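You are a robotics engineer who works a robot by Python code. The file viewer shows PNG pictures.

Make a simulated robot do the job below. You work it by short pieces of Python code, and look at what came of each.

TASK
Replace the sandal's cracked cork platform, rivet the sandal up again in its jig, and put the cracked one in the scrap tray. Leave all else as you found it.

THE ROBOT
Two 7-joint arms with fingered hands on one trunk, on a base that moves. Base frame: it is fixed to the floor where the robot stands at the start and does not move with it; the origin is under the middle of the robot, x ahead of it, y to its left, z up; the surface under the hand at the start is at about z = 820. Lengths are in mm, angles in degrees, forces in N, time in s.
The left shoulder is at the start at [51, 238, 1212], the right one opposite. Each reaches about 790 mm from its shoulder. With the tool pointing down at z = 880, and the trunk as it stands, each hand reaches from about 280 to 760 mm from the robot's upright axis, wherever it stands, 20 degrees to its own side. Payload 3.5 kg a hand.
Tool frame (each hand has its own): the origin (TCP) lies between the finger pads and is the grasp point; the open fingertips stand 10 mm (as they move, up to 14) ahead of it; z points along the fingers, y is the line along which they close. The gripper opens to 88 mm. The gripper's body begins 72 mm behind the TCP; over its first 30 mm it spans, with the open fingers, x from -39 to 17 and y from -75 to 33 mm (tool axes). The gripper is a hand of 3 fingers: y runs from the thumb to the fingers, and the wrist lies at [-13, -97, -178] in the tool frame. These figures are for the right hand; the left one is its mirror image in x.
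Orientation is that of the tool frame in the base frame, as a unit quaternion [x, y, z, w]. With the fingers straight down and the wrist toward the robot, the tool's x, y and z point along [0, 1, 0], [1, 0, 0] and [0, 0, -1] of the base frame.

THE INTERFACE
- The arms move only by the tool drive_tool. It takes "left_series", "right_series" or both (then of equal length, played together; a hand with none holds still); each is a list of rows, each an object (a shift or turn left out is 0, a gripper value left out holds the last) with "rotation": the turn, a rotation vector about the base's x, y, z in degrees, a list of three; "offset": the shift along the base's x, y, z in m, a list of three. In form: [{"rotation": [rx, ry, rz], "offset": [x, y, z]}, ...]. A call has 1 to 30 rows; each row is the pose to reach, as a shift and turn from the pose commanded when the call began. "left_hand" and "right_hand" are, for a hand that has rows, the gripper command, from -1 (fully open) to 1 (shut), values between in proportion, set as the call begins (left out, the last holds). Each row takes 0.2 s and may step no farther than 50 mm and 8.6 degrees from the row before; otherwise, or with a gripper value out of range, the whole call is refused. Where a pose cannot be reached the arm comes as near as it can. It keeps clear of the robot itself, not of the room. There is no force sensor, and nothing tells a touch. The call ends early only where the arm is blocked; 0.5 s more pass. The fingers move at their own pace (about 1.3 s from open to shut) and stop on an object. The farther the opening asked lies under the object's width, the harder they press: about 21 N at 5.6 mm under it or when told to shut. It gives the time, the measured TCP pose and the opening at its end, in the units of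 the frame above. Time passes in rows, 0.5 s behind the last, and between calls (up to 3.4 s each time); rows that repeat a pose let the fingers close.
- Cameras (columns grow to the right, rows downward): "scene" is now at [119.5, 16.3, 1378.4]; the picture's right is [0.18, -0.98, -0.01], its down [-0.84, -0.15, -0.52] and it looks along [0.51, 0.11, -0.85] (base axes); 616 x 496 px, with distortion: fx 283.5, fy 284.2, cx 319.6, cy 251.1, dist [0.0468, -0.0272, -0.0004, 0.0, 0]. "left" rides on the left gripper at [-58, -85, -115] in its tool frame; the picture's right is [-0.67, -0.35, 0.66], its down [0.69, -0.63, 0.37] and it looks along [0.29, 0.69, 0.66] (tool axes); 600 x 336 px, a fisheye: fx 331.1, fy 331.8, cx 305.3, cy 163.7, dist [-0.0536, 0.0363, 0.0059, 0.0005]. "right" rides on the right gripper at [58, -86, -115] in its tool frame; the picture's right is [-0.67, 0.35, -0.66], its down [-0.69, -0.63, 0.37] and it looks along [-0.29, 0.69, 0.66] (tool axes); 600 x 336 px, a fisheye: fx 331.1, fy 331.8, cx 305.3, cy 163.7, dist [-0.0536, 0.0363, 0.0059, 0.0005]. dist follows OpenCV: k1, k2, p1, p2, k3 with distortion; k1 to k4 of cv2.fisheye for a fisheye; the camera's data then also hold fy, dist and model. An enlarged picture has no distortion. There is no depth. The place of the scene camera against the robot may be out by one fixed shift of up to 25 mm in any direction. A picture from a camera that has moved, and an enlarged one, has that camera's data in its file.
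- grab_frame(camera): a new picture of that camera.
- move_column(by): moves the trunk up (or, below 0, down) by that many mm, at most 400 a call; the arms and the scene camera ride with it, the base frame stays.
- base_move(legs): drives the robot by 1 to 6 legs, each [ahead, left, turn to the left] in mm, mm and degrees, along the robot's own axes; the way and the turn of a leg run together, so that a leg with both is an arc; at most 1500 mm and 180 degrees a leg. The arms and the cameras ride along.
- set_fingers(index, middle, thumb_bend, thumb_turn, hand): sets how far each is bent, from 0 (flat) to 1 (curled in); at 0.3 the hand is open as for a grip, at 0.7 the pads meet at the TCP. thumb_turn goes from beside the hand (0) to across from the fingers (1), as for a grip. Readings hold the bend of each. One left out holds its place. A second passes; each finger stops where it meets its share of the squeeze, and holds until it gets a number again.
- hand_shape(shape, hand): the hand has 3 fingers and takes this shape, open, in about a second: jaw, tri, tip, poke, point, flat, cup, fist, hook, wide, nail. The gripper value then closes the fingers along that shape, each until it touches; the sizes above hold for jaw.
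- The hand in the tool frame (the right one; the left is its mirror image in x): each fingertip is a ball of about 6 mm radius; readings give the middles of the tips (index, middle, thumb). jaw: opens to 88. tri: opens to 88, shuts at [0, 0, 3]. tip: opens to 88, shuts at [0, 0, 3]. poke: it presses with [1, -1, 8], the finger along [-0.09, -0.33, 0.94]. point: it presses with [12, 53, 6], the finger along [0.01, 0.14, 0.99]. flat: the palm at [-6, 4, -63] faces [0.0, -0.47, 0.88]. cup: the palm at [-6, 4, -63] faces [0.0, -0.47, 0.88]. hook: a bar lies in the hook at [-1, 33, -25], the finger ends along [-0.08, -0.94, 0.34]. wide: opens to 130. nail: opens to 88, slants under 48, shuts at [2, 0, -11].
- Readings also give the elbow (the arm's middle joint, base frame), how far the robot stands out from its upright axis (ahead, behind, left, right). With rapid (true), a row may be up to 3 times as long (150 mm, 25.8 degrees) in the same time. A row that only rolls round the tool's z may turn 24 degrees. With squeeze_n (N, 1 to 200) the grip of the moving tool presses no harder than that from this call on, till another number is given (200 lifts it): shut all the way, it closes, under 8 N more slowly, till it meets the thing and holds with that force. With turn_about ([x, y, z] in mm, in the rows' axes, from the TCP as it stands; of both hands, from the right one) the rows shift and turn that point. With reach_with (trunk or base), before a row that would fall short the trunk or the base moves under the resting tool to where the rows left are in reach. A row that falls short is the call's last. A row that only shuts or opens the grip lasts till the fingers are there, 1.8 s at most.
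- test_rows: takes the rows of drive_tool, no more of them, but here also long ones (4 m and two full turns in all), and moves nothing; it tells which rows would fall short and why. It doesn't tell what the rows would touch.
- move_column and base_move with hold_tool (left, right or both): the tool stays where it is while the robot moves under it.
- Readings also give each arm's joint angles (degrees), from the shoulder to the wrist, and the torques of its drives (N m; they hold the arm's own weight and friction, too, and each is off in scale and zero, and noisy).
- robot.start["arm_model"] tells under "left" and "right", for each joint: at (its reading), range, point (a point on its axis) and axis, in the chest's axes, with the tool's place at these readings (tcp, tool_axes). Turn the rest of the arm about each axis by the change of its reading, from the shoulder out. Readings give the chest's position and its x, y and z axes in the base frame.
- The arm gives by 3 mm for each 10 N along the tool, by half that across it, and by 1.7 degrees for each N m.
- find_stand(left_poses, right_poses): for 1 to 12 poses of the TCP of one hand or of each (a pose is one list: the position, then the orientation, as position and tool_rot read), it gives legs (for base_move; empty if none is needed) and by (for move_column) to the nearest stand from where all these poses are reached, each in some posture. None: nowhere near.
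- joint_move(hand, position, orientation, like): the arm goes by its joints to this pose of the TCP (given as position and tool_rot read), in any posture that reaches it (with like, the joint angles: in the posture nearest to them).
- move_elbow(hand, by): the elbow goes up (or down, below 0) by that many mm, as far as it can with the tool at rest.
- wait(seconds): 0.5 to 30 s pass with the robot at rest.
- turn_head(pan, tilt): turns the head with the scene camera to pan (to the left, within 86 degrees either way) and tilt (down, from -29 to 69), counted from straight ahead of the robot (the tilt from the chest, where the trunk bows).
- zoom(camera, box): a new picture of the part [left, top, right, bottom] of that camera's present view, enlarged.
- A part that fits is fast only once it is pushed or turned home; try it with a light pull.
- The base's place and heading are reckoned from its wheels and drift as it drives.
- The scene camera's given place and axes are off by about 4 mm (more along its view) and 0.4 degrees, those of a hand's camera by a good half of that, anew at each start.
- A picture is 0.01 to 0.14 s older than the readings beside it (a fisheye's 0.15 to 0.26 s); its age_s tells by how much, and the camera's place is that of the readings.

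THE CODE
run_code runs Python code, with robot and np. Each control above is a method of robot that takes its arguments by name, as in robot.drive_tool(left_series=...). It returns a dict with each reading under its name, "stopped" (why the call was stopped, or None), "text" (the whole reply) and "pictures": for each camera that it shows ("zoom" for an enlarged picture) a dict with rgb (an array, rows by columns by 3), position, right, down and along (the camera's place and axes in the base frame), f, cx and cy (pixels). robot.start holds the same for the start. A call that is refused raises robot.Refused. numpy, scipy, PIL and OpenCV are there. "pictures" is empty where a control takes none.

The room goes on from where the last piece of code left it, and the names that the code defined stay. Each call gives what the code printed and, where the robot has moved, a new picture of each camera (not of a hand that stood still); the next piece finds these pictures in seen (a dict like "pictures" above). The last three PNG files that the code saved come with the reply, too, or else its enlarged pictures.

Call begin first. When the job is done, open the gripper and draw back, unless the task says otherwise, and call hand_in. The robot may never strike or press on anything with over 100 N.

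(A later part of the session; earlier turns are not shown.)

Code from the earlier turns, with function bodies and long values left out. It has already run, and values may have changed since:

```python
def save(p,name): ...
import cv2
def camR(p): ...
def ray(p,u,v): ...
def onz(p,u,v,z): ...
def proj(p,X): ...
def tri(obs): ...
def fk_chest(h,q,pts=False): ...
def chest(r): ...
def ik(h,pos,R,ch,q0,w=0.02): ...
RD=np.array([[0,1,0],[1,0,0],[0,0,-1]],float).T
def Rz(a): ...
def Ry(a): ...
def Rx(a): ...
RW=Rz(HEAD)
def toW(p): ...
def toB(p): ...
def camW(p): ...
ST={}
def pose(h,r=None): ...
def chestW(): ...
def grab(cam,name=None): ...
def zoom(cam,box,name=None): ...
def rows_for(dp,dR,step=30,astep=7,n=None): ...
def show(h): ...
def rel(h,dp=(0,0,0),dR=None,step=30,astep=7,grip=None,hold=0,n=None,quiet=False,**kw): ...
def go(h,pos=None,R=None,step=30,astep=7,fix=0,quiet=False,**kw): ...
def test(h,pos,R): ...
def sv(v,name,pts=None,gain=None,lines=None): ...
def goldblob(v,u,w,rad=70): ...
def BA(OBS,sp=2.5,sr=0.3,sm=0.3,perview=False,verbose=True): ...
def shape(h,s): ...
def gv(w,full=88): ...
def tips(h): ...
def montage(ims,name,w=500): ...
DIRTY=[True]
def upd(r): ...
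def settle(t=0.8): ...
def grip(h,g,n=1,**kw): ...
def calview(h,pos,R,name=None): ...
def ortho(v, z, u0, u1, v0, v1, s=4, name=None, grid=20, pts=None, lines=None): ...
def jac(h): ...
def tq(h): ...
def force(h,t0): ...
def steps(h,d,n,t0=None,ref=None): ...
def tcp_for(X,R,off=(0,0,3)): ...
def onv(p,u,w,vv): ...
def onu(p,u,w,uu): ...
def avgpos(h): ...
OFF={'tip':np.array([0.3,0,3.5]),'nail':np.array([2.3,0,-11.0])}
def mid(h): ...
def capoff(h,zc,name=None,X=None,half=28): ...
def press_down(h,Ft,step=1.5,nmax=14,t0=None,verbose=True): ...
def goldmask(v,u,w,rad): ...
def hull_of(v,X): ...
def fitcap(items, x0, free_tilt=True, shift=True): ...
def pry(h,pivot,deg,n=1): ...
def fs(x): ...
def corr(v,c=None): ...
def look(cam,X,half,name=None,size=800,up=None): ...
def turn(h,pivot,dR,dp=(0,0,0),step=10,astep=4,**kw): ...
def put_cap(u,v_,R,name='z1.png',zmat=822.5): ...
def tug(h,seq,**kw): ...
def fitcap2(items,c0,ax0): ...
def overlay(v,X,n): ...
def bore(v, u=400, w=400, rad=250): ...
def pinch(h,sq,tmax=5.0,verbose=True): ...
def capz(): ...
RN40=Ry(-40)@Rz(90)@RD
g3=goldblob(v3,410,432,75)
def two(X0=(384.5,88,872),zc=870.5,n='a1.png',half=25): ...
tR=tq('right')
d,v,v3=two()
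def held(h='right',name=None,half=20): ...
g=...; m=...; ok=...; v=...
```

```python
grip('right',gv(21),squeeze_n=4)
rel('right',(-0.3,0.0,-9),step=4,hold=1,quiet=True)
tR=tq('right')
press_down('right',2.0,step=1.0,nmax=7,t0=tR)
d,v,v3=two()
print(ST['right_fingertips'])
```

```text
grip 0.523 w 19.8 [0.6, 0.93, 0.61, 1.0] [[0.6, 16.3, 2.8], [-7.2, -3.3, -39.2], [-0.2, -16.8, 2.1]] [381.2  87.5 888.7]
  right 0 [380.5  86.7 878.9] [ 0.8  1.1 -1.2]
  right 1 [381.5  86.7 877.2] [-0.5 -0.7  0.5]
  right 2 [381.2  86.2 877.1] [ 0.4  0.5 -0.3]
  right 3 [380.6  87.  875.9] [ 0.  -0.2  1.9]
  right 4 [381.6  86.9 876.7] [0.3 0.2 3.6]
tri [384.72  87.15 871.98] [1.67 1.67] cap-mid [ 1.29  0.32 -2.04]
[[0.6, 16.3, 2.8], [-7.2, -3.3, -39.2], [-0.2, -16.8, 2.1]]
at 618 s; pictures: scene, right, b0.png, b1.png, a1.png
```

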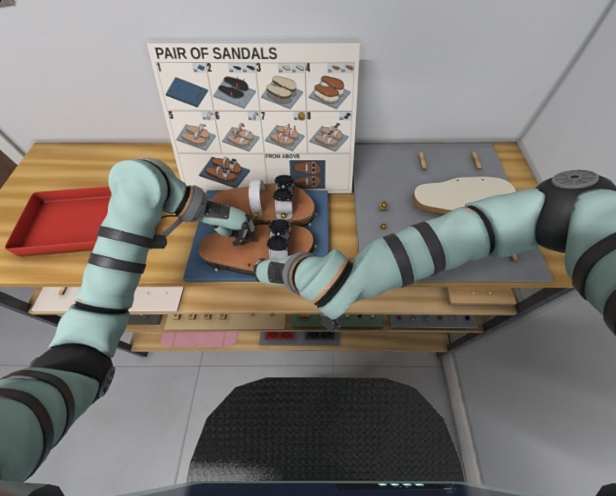

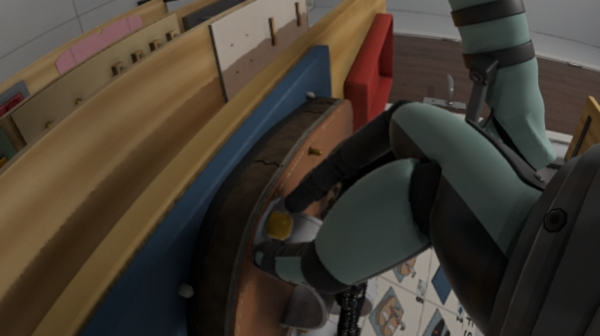

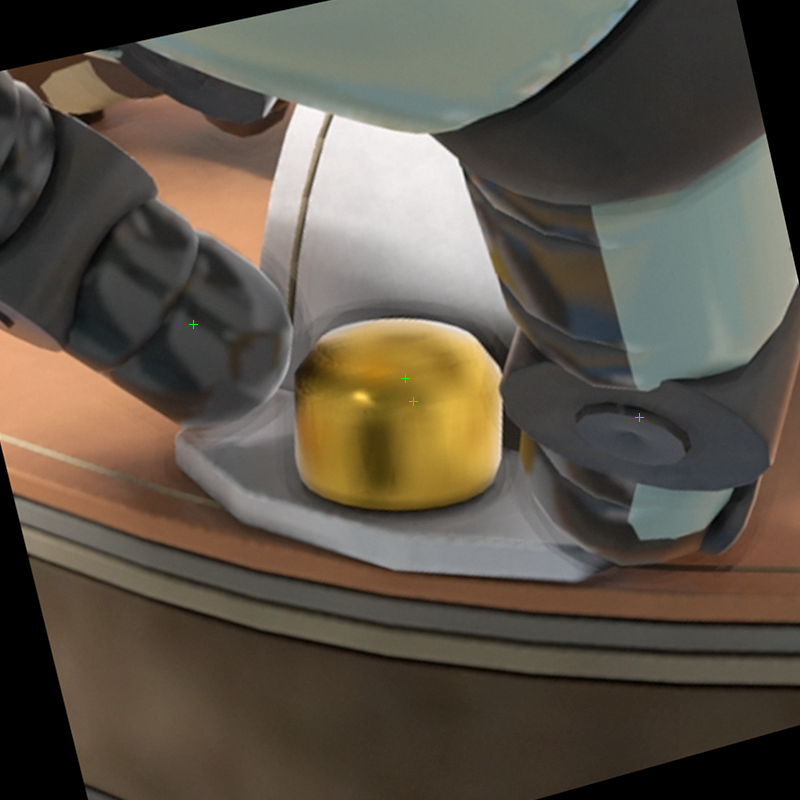

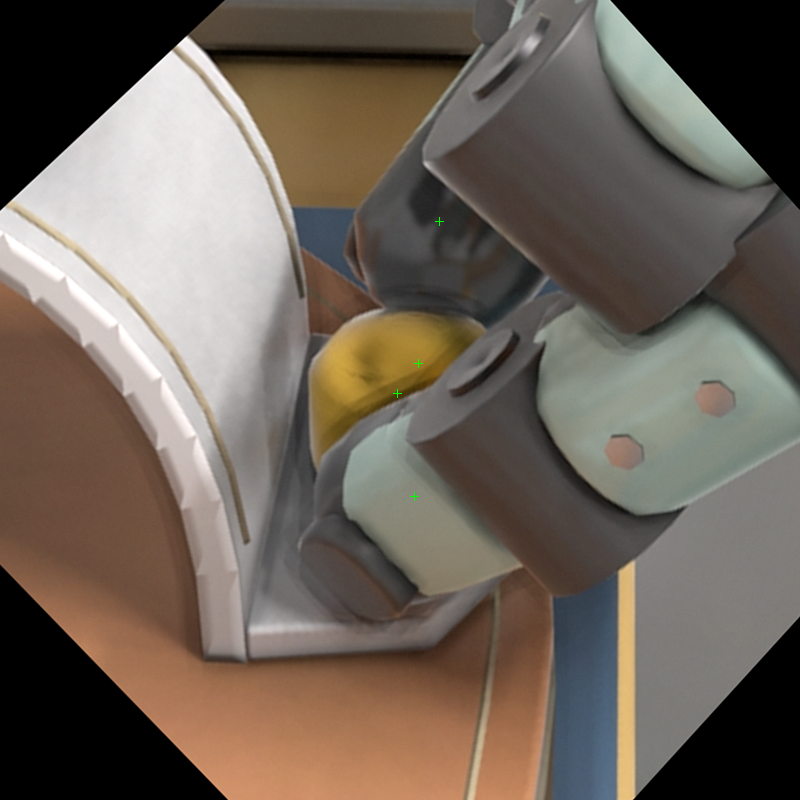

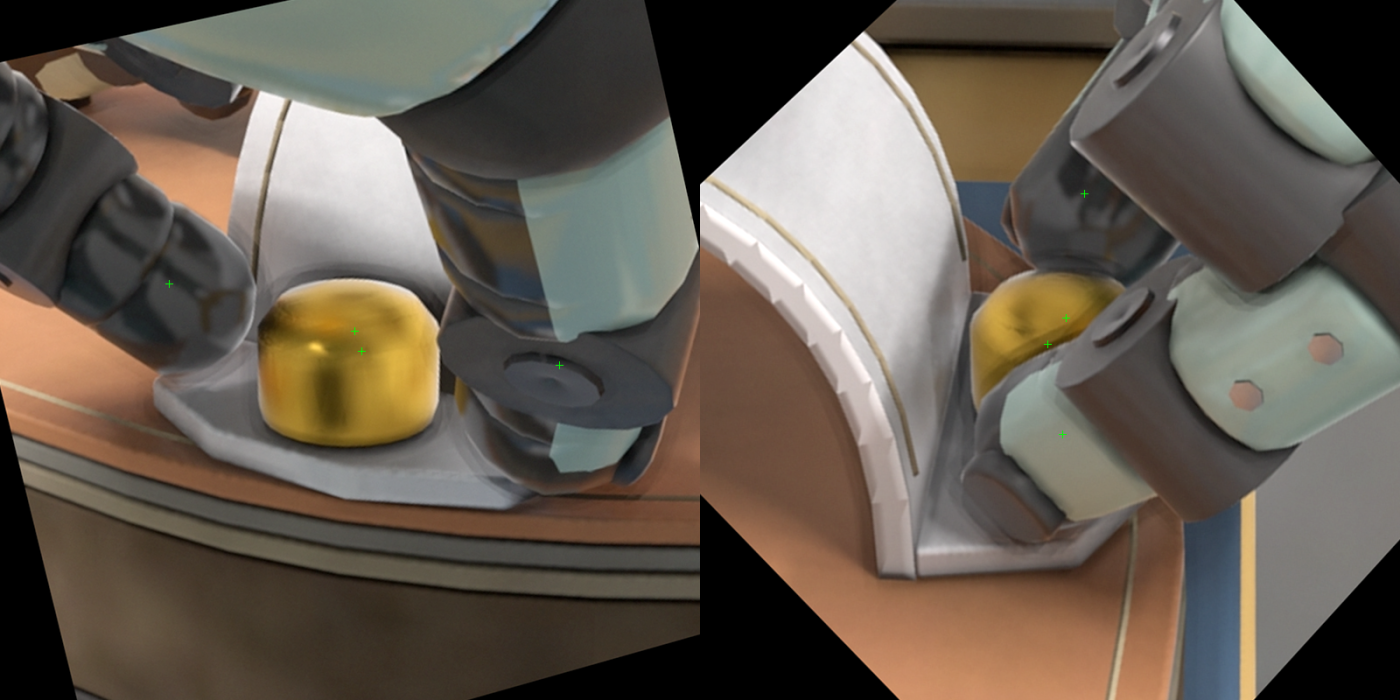

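```python
rel('right',(0.2,0.0,0.6),hold=0,quiet=True)
w=pinch('right',5,tmax=3)
for i in range(4):
    rel('right',(0,0,2.0),quiet=True); print(i,pose('right')[0].round(1),force('right',tR).round(1),ST['right_gripper_width'],ST['right_fingertips'])
    if i==1: DIRTY[0]=False; look('right',mid('right')-[0,0,3],20,'b0.png')
ok,g,vb=held(name='b1.png')
montage(['b0.png','b1.png'],'a1.png',700)
if abs(g[1]-400)<120 and ok:
    rel('right',(0,0,8),step=4,quiet=True,squeeze_n=1.5)
    p=pose('right')[0]
    rows=[dict(offset=[float(x) for x in RW@(np.array(P)-p)/1000]) for P in [(384,70,900),(390,45,900),(405,15,895),(425,-15,885),(450,-45,872),(475,-75,858),(495,-95,848),(497.7,-98,841),(497.7,-98,841)]]
    upd(robot.drive_tool(right_series=rows)); show('right')
    ok,g,vb=held(name='a2.png')
    if ok:
        t=press_down('right',1.4,step=1.3,nmax=6)
        rel('right',(0,0,0.8),hold=0,quiet=True)
        grip('right',gv(20),squeeze_n=4)
        m=mid('right'); v=look('right',m-[0,0,3],25,'a3.png')
```

```text
pinch [15.3, 13.5, 13.6] [[-0.1, 14.2, 4.2], [-7.3, -2.8, -47.2], [0.4, -14.5, 2.0]]
0 [382.1  87.8 876.8] [ 0.2  1.4 -0.1] 13.4 [[-0.2, 10.4, 3.6], [-6.7, -3.7, -46.5], [0.3, -11.0, 1.5]]
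1 [382.8  88.1 879.4] [ 0.1  1.6 -0.1] 12.0 [[-0.2, 10.4, 3.6], [-7.2, -3.3, -45.8], [-0.3, -11.0, 0.7]]
2 [381.7  89.3 881.6] [ 0.3  1.3 -0.1] 10.4 [[1.8, 9.0, 2.5], [-6.6, -2.9, -44.3], [0.5, -9.9, 1.9]]
3 [381.9  88.4 883.6] [0.  0.7 0.4] 10.0 [[1.1, 7.9, 3.1], [-6.6, -2.9, -44.3], [-0.5, -8.9, 1.6]]
held? gap 16.9 w 10.0 blob [422. 520. 251.] dia 12.5
at 624 s; pictures: scene, right, b0.png, b1.png, a1.png
```

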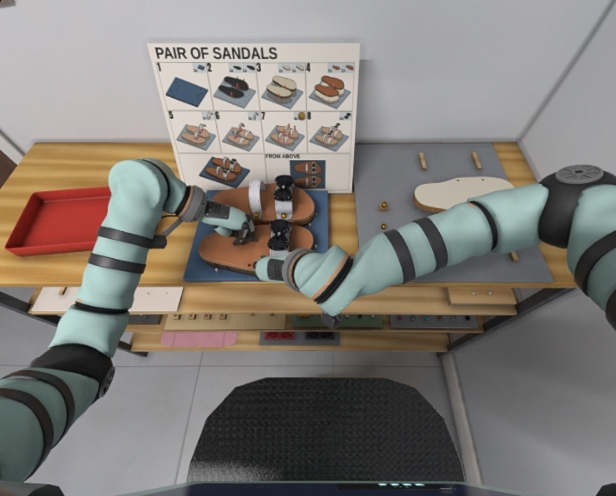

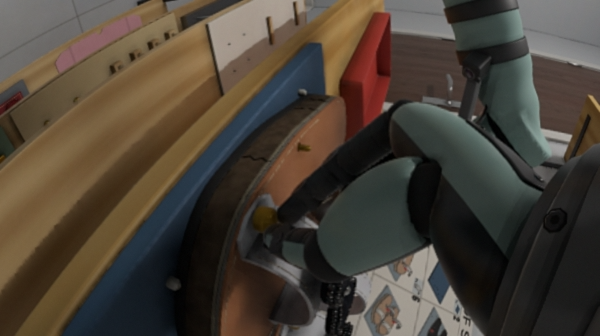

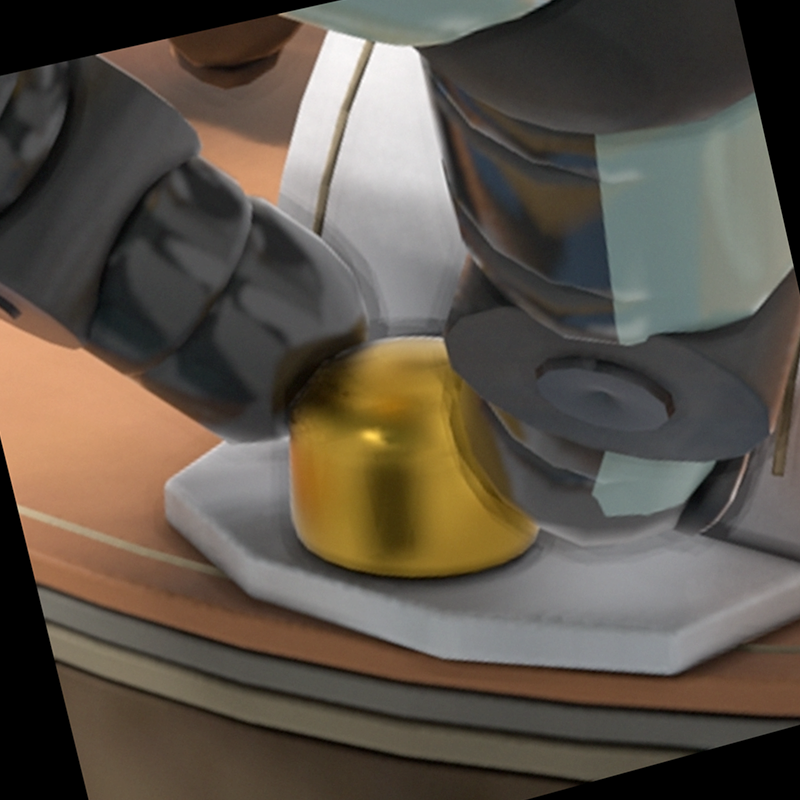

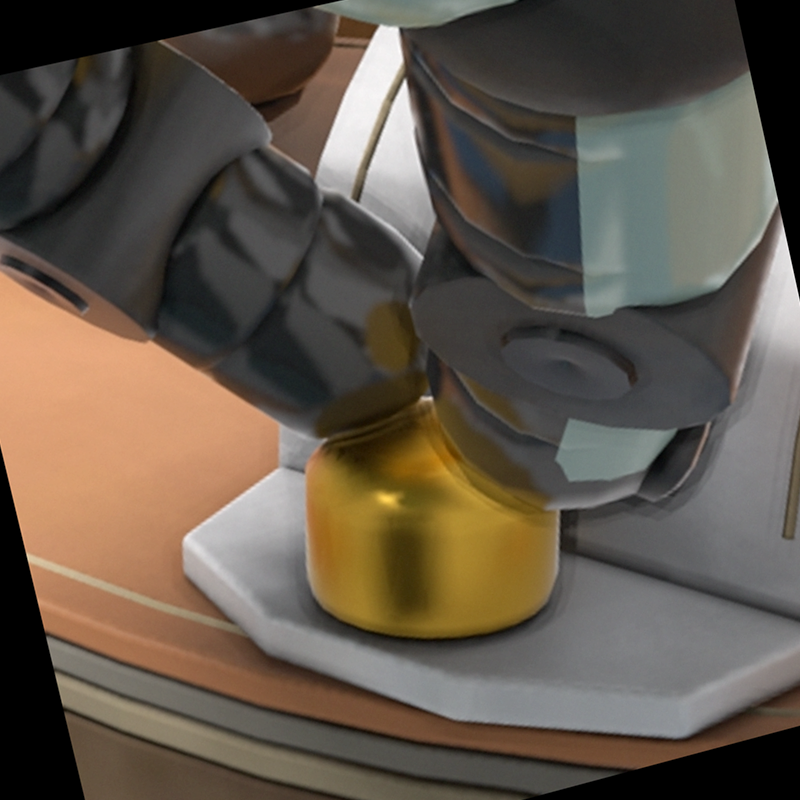

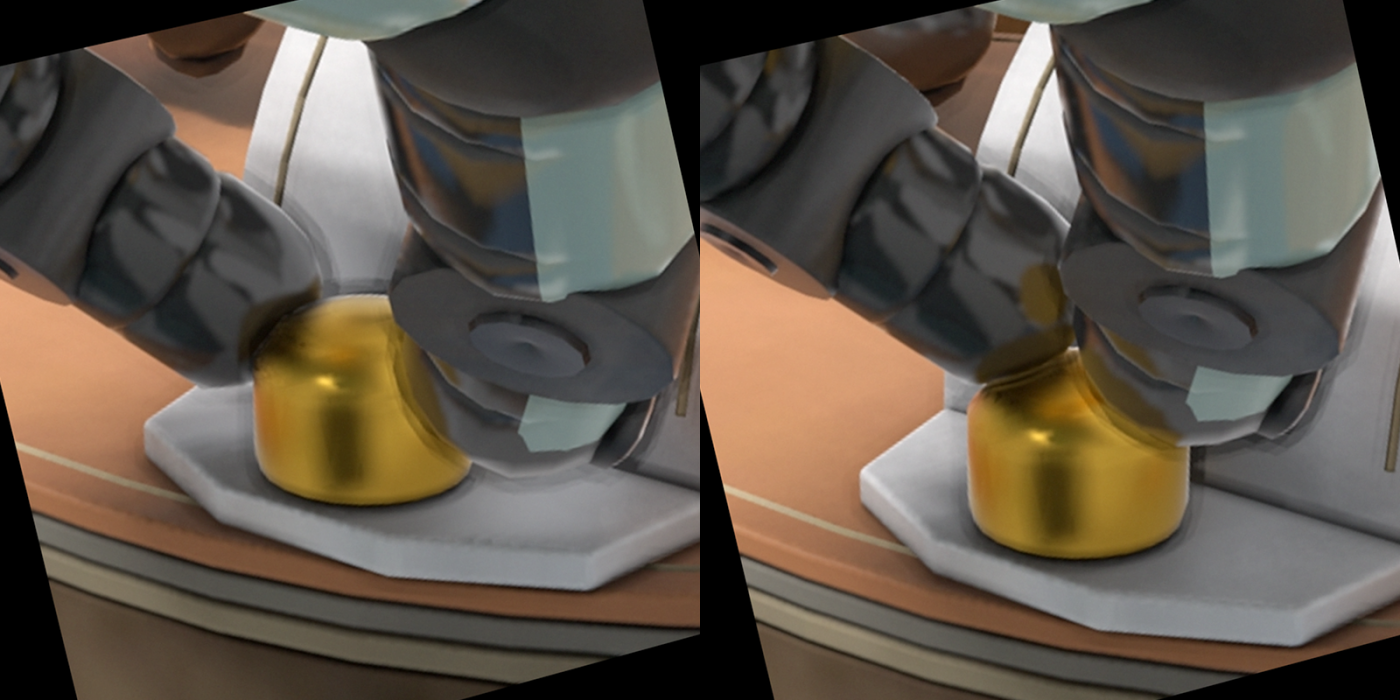

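```python
grip('right',gv(20),squeeze_n=5)
go('right',(345,80,925),RN40,step=15,quiet=True)
shape('right','nail')
grip('right',gv(23),squeeze_n=20)
RN30=Ry(-30)@Rz(90)@RD
go('right',tcp_for([378,87.5,895],RN30,OFF['nail']),RN30,step=12,fix=1)
print(tips('right'))
d,v,v3=two(half=40)
```

```text
grip 0.545 w 21.5 [0.6, 0.93, 0.6, 1.0] [[0.9, 16.1, 3.6], [-7.1, -3.1, -40.1], [-0.2, -16.3, 1.6]] [382.   88.1 883.3]
nail 81.2 [0.32, 0.93, 0.32, 0.98] [[0.3, 48.0, 1.7], [-7.7, -2.7, -39.0], [0.3, -49.4, 1.8]]
grip 0.477 w 21.6 [0.71, 0.93, 0.5, 1.0] [[1.9, 17.0, -10.4], [-7.0, -3.5, -38.7], [1.4, -17.9, -10.3]] [343.9  78.2 926.2]
right pos [385.4  87.2 887.4] rot [-23.5 -23.6  87.9] w 21.6 elbow [ 338. -285. 1131.] q [75.0, 28.0, -90.7, 111.6, 39.1, -57.2, 38.3] chestz 1206.9 stopped None
[[378.45 104.13 895.46]
 [372.06  83.59 924.4 ]
 [379.06  69.23 895.61]]
tri [385.04  87.9  870.81] [0.27 0.27] cap-mid [  7.17   0.78 -24.86]
at 634 s; pictures: scene, right, b0.png, b1.png, a1.png
```

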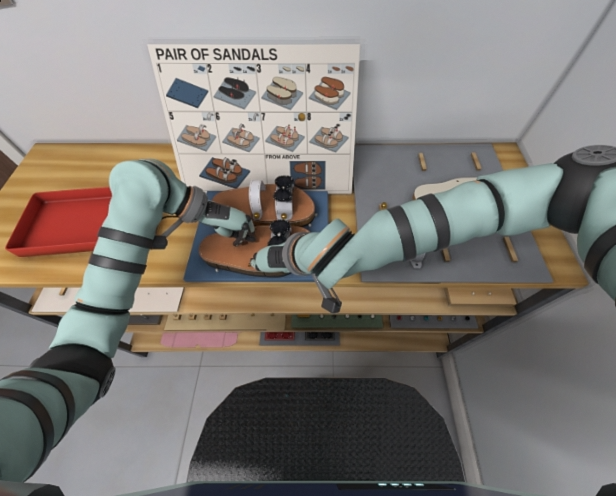

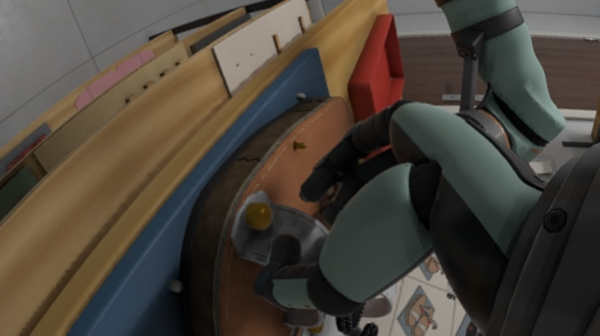

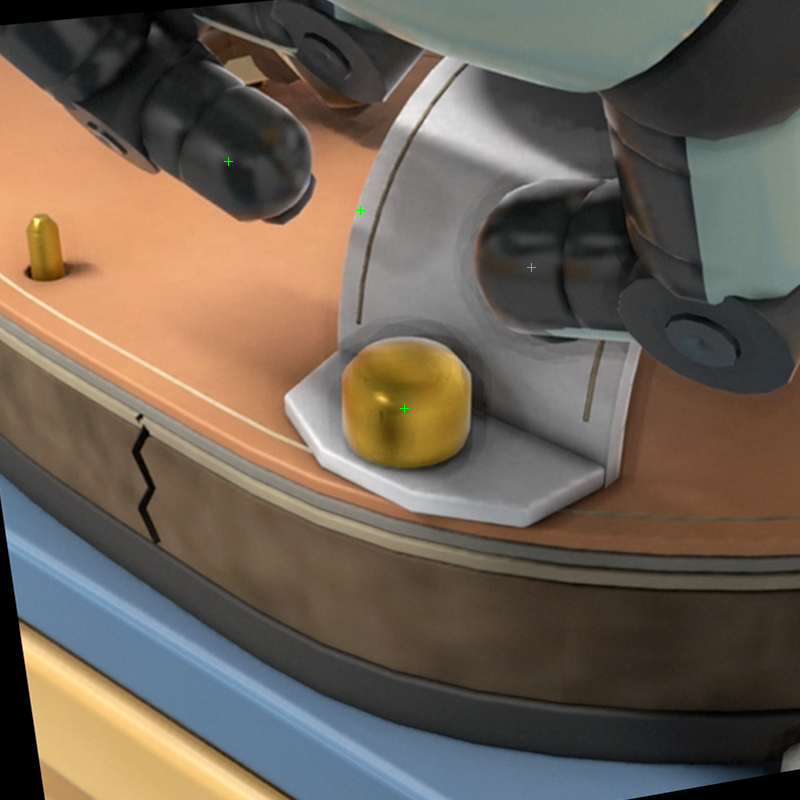

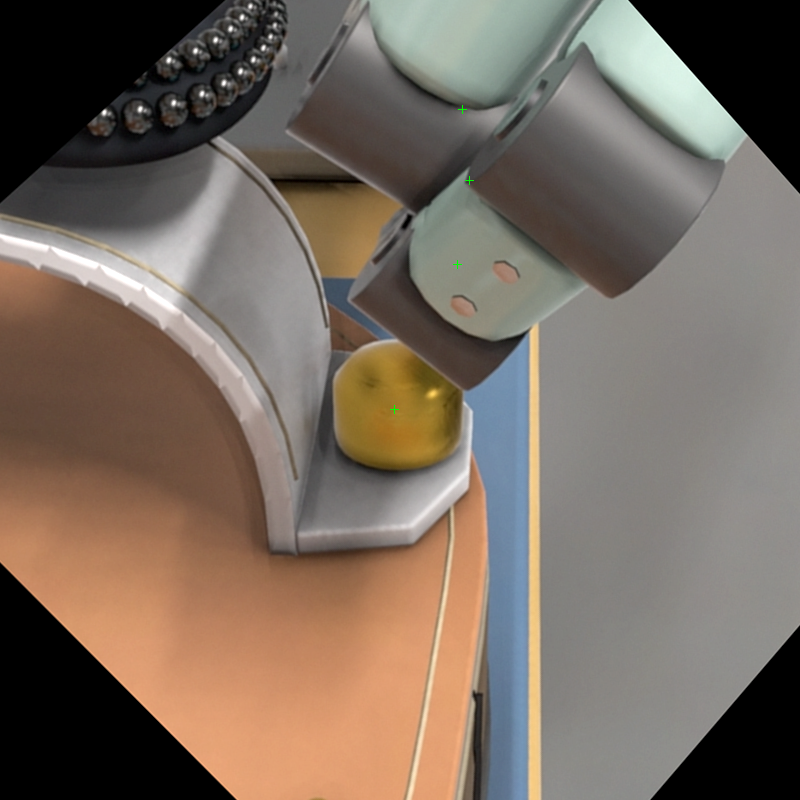

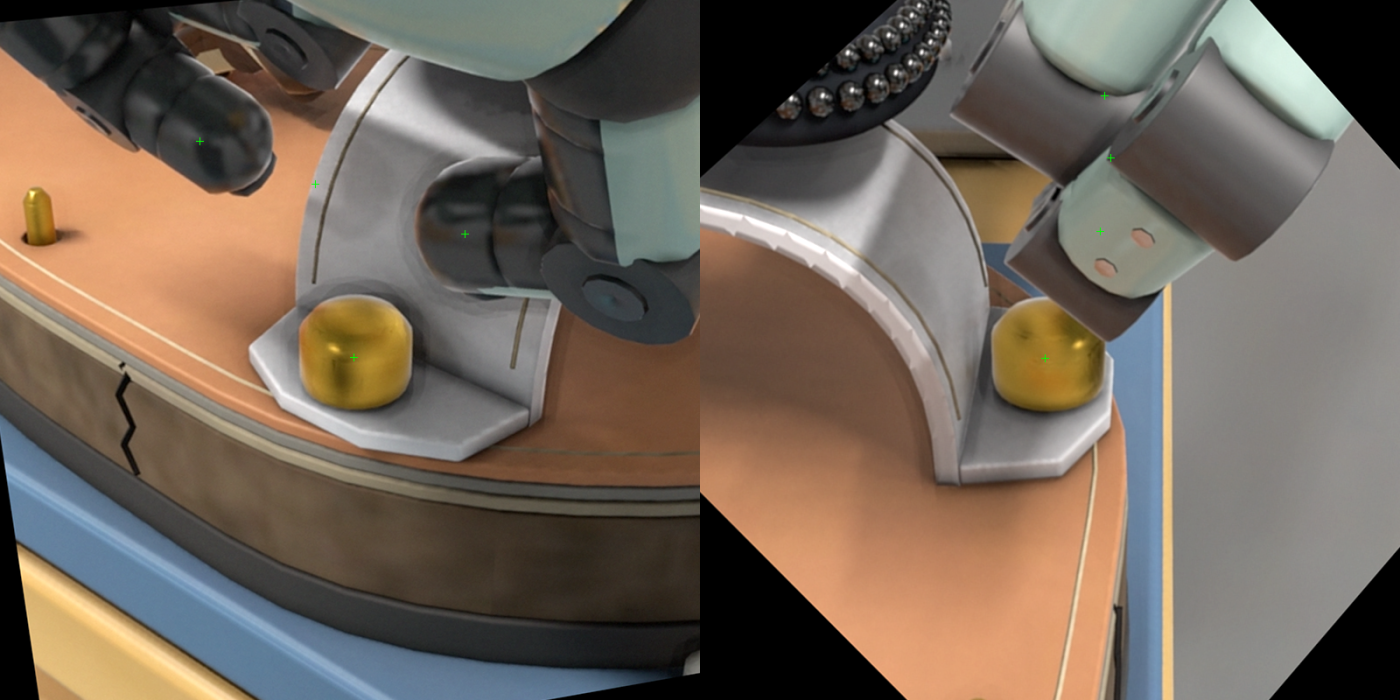

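```python
rel('right',(4.0,0.6,-12),step=5,hold=1,quiet=True)
rel('right',(2.3,0,-5),step=3,hold=1,quiet=True)
tR=tq('right')
press_down('right',1.8,step=1.0,nmax=7,t0=tR)
d,v,v3=two()
print(ST['right_fingertips'],mid('right'))
```

```text
right 0 [391.5  87.4 867.8] [0.  0.  0.2]
  right 1 [391.4  87.4 867.8] [ 0.1  0.2 -0. ]
  right 2 [392.1  87.6 866.9] [ 0.4  0.8 -0.6]
  right 3 [391.9  87.1 866.1] [-0.3 -0.6  1.5]
  right 4 [392.4  87.3 865.5] [-0.7 -1.1  4.8]
max() iterable argument is empty
[[1.8, 16.7, -10.8], [-7.0, -3.5, -38.7], [1.4, -18.3, -11.2]] [384.64  87.06 874.17]
at 639 s; pictures: scene, right, b0.png, b1.png, a1.png
```

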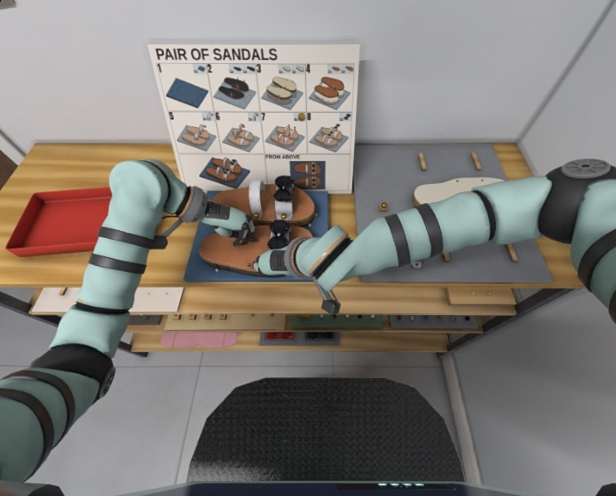

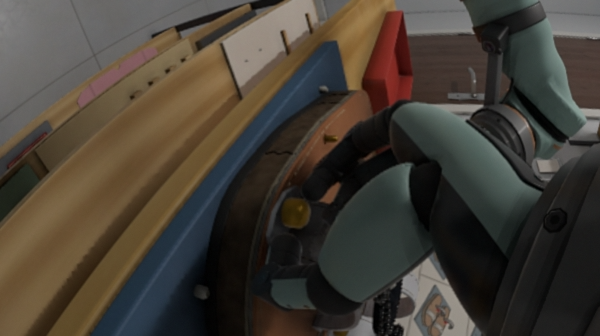

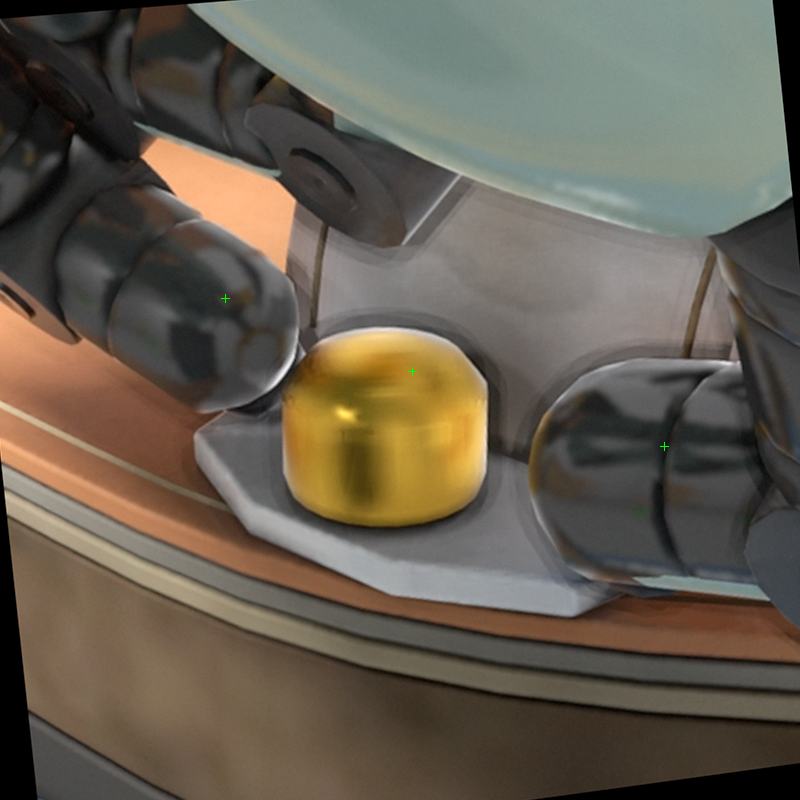

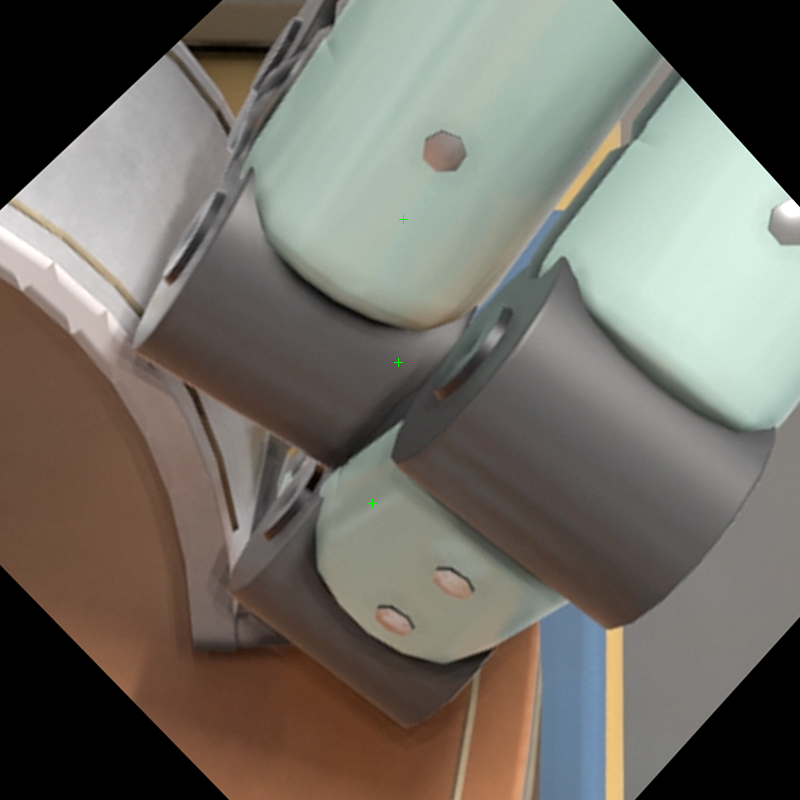

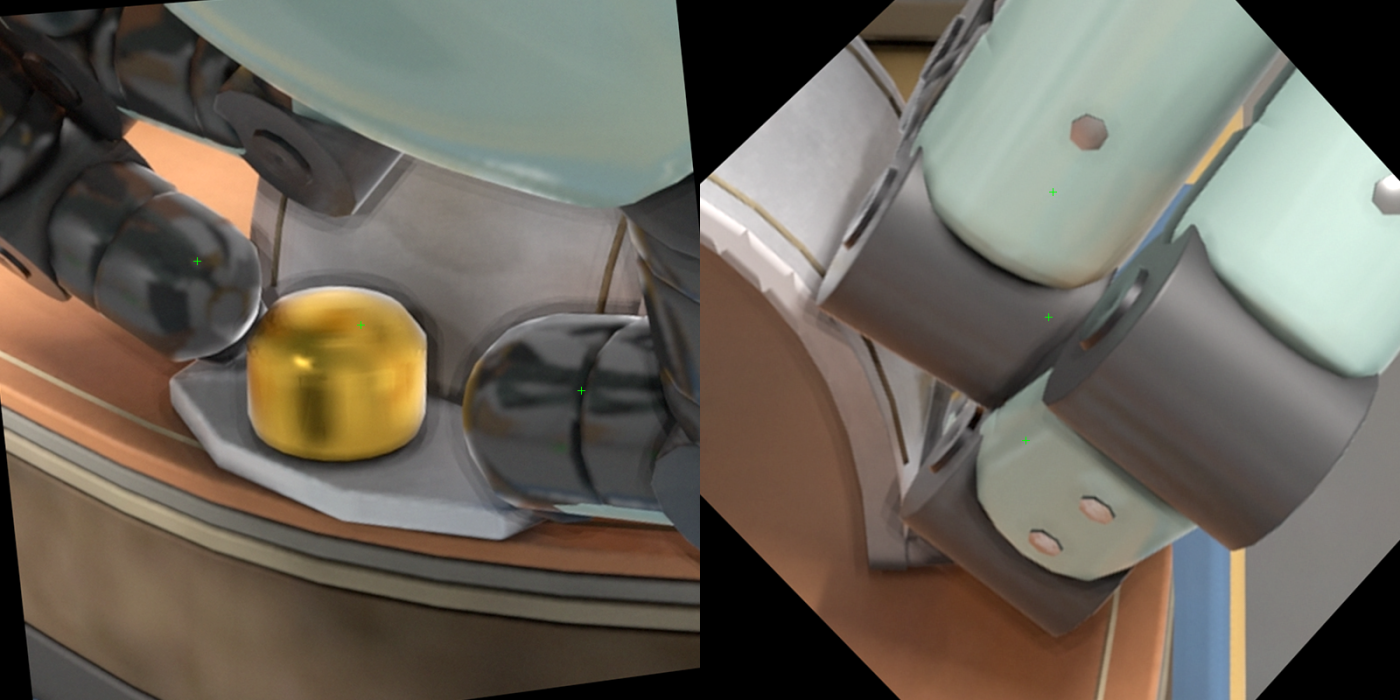

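```python
rel('right',(-0.5,0.5,1.4),hold=0,quiet=True); print(force('right',tR))
rel('right',grip=1,squeeze_n=6,quiet=True); print(ST['right_gripper_width'],ST['right_fingertips'])
if ST['right_gripper_width']>14: upd(robot.wait(seconds=0.5)); print(ST['right_gripper_width'],ST['right_fingertips'])
rel('right',(0,0,11),step=5.5,quiet=True); print(force('right',tR),ST['right_gripper_width'],ST['right_fingertips'])
rel('right',(0,0,2),quiet=True,squeeze_n=1.5)
ok,g,vb=held(name='a1.png')
def path(h,pts,**kw):
    p=pose(h)[0]
    rows=[dict(offset=[float(x) for x in RW@(np.array(P,float)-p)/1000]) for P in pts]
    r=upd(robot.drive_tool(**{h+'_series':rows},**kw))
    if r['stopped']: print('STOPPED',r['stopped'])
    return r
if ok and abs(g[1]-400)<120:
    path('right',[tcp_for(P,RN30,OFF['nail']) for P in [(382,72,897),(384,45,900),(398,12,897),(420,-18,888),(448,-48,874),(475,-75,860),(496,-95,847),(500,-98,838.5),(500,-98,838.5)]]); show('right')
    ok,g,vb=held(name='a2.png')
    if ok:
        t=press_down('right',1.4,step=1.3,nmax=6)
        rel('right',(0,0,0.8),hold=0,quiet=True)
        grip('right',gv(20),squeeze_n=4)
        m=mid('right'); v=look('right',m-[0,0,3],25,'a3.png')
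```

```text
[-0.84 -1.52  3.7 ]
15.2 [[1.6, 12.9, -10.4], [-7.0, -3.5, -38.7], [2.1, -12.6, -10.9]]
10.6 [[2.5, 10.8, -10.2], [-7.0, -3.5, -38.7], [2.0, -12.5, -11.5]]
[-0.32 -0.1   0.54] 5.0 [[3.4, 4.1, -13.8], [-6.7, -3.0, -46.7], [2.5, -7.2, -12.8]]
held? gap 9.3 w 0.0 blob [425. 585. 193.] dia 9.6
at 643 s; pictures: scene, right, a1.png
```

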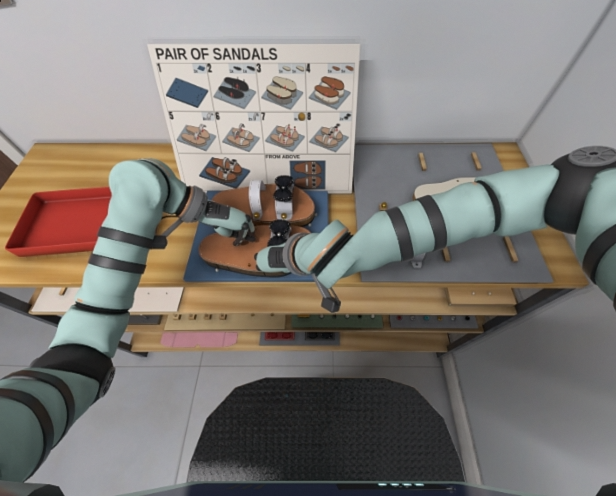

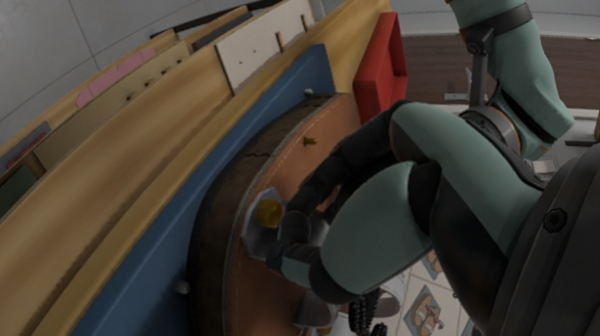

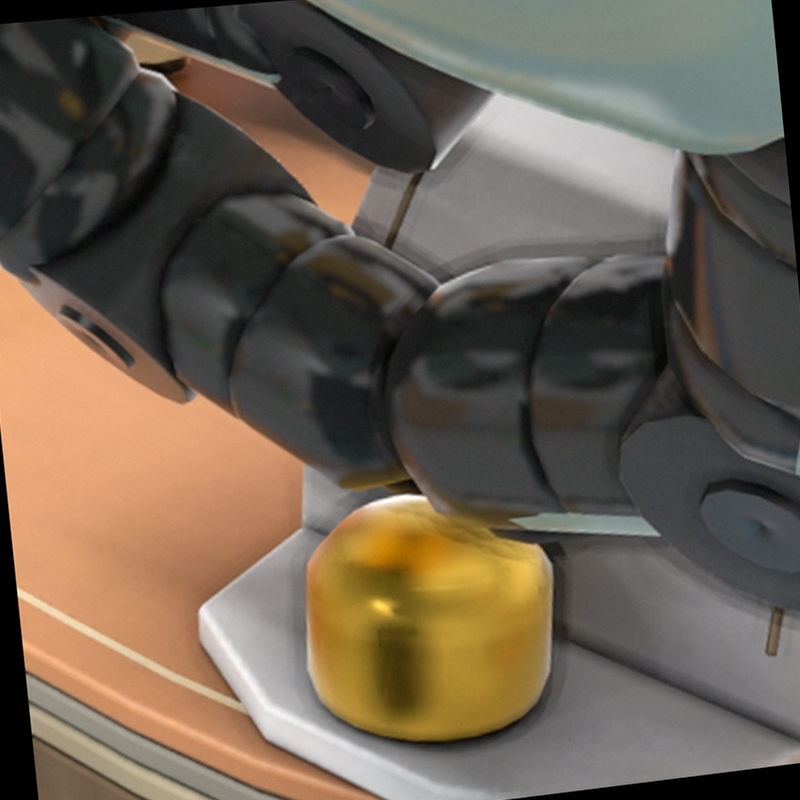

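```python
go('right',(360,60,925),RN30,step=15,quiet=True)
shape('right','tip'); grip('right',1,squeeze_n=10)
RLV=Rz(8)@Rx(74)@RD
go('right',(410,0,935),Rx(35)@Rz(30)@RD,step=20,astep=7.5,quiet=True)
go('right',(446,30,895),RLV,step=15,astep=7,quiet=True)
go('right',(444.5,56,882.5),RLV,step=8,fix=1)
print(tips('right'))
v=look('right',[430,80,880],60,'a1.png')
v2=look('scene',[440,70,880],60,'a2.png')
```

```text
tip 79.6 [0.34, 0.93, 0.34, 0.97] [[0.1, 44.4, 2.4], [-6.9, -3.7, -40.1], [1.2, -47.5, 2.0]]
grip 1 w 0.1 [0.69, 0.94, 0.7, 1.0] [[1.2, 4.3, 2.4], [-7.4, -2.8, -40.2], [-0.4, -2.9, 3.1]] [360.1  58.6 923. ]
right pos [442.6  55.5 883.2] rot [73.7  5.1  7. ] w 0.1 elbow [ 216. -361.  992.] q [36.4, 33.2, -61.1, 93.0, 42.7, -3.7, 83.0] chestz 1206.8 stopped None
[[446.46  58.72 883.69]
 [447.29   6.09 890.29]
 [440.12  57.23 881.66]]
at 659 s; pictures: scene, right, a1.png, a2.png
```

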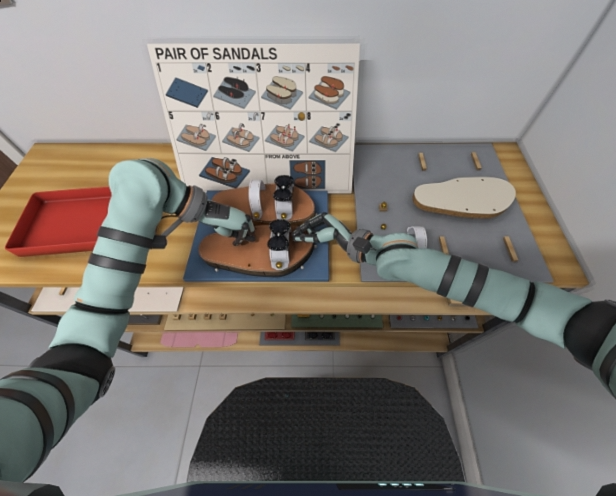

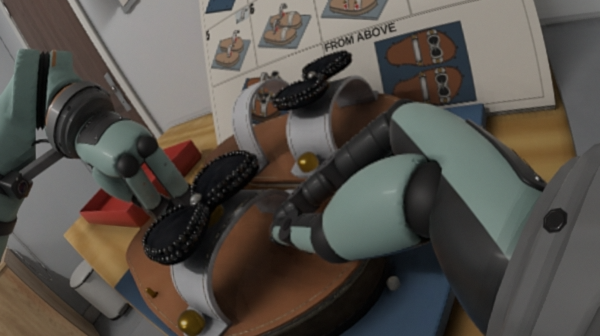

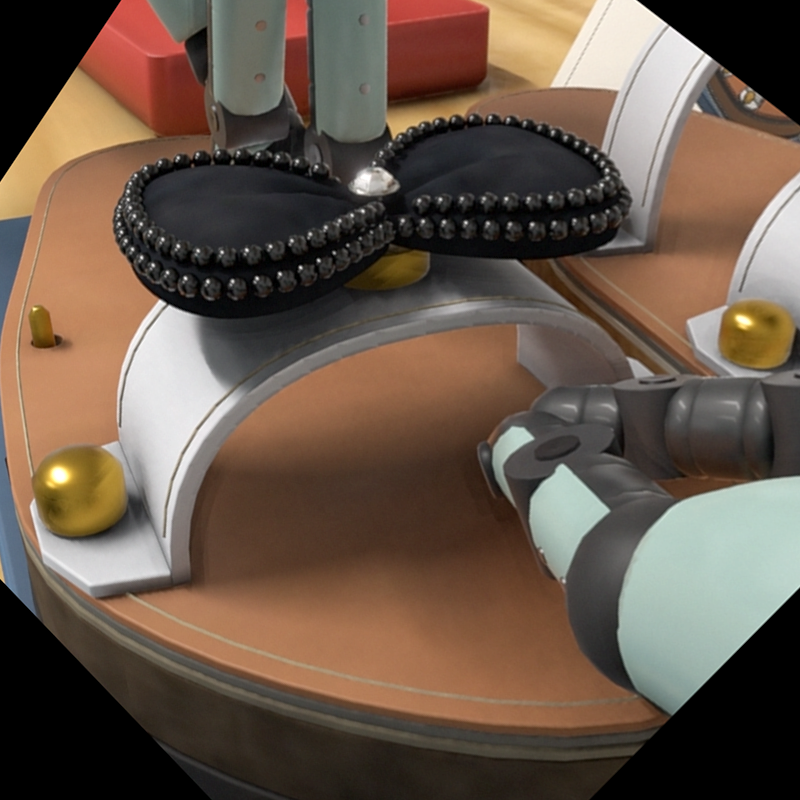

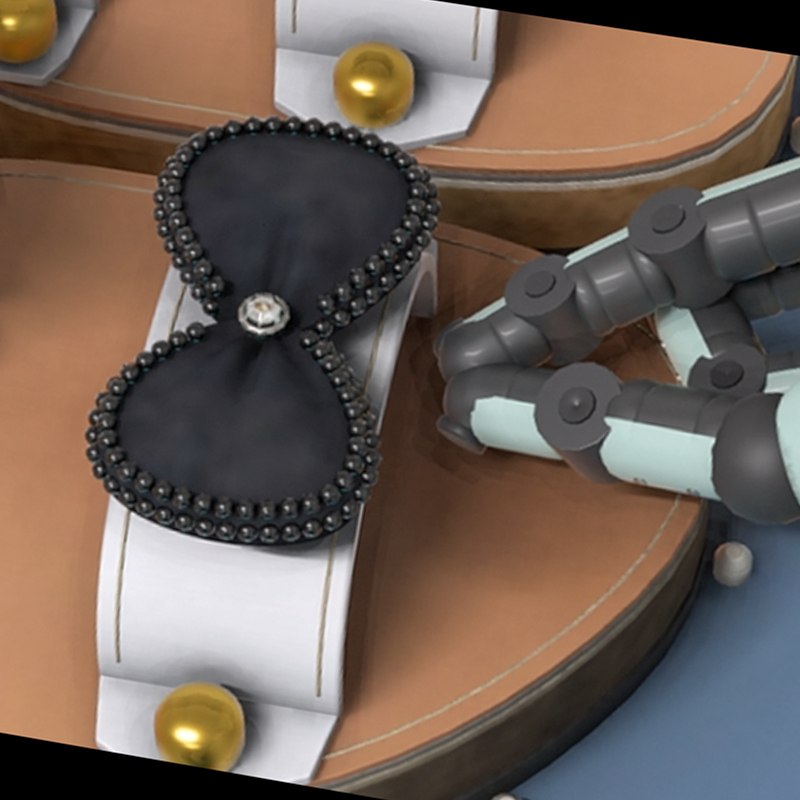

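```python
def trk():
    DIRTY[0]=False
    v=look('scene',[400,87,885],40)
    c=proj(v,[385,87.5,871])[0]; g=goldblob(v,c[0],c[1],110)
    return v,np.array(g)
rel('right',(-2.0,0,-2.5),hold=1,quiet=True)
rel('right',(-1.0,19.5,0),step=5,hold=1)
rel('right',(0,0,1.0),hold=1,quiet=True)
tR=tq('right'); tL0=tq('left')
v0,g0=trk(); sv(v0,'b0.png'); print(g0)
im0=cv2.cvtColor(np.asarray(v0['rgb']).astype(np.uint8),cv2.COLOR_RGB2GRAY)
bc=proj(v0,[405,87,910])[0].astype(int); tpl=im0[max(0,bc[1]-70):bc[1]+70,bc[0]-170:bc[0]+170]; y0=max(0,bc[1]-70); x0=bc[0]-170
def bowshift(v):
    im=cv2.cvtColor(np.asarray(v['rgb']).astype(np.uint8),cv2.COLOR_RGB2GRAY); r=cv2.matchTemplate(im,tpl,cv2.TM_CCOEFF_NORMED); _,mx,_,loc=cv2.minMaxLoc(r); return loc[0]-x0,loc[1]-y0
for i in range(12):
    rel('right',(0,0,0.8),hold=0,quiet=True); F=force('right',tR); v,g=trk()
    print(i,pose('right')[0].round(1),F.round(1),'L',force('left',tL0).round(1),'cap',(g-g0).round(1),'bow',bowshift(v))
    if (g-g0)[1]<-14: break
sv(v,'b1.png'); montage(['b0.png','b1.png'],'a1.png',700)
```

```text
right pos [442.3  74.4 880.3] rot [73.7  5.1  7. ] w 0.1 elbow [ 215. -346.  980.] q [35.6, 29.5, -59.8, 91.4, 41.9, -5.7, 82.3] chestz 1206.8 stopped None
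[339.9  596.7  124.43]
0 [441.8  74.2 880.8] [-0.2  0.2 -0.4] L [-0.5  0.2  0.3] cap [0.3 0.1 0.1] bow (np.int64(0), np.int64(0))
1 [441.   74.1 883. ] [-0.8 -2.2  1. ] L [-0.5  0.  -0.4] cap [ 1.  -2.2 -0.2] bow (np.int64(-1), np.int64(5))
2 [441.1  74.2 883.4] [-1.3 -2.4 -0.4] L [ 0.2 -0.2 -0.8] cap [ 0.3 -1.2 -0.1] bow (np.int64(-3), np.int64(6))
3 [441.9  73.8 882.8] [-1.4 -1.9 -1.2] L [ 0.3  0.  -0.3] cap [ 1.6 -2.9 -0.1] bow (np.int64(-2), np.int64(8))
4 [441.2  74.1 885.4] [ 0.  -1.6  1.2] L [-1.3  0.7  0.9] cap [ -3.8 -11.7   0.8] bow (np.int64(-43), np.int64(-17))
5 [441.6  73.9 885.5] [1.  0.2 0.8] L [-0.3 -0.2  0.1] cap [ -4.1 -10.3   0.7] bow (np.int64(-42), np.int64(-16))
6 [441.3  74.4 886.4] [0.9 0.3 0.8] L [-0.5  0.5  0.7] cap [ -4.2 -10.1   0.7] bow (np.int64(-42), np.int64(-16))
7 [441.4  73.1 887.5] [ 0.9 -0.2  0.9] L [-0.8  0.6  0.5] cap [ -4.3 -12.6   0.7] bow (np.int64(-50), np.int64(-20))
8 [441.5  73.1 887.5] [ 0.7 -0.4  1. ] L [-0.3  0.4  0.6] cap [ -4.2 -12.6   0.7] bow (np.int64(-50), np.int64(-20))
9 [442.2  74.1 887.4] [ 0.1 -1.5  1. ] L [-0.3  0.   0.1] cap [ -7.1 -13.5   0.9] bow (np.int64(-66), np.int64(-25))
10 [441.2  74.9 890.3] [1.2 0.2 0.7] L [-0.1  0.2  0.3] cap [ -7.  -14.6   1. ] bow (np.int64(-67), np.int64(-25))
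at 667 s; pictures: scene, right, b0.png, b1.png, a1.png
```

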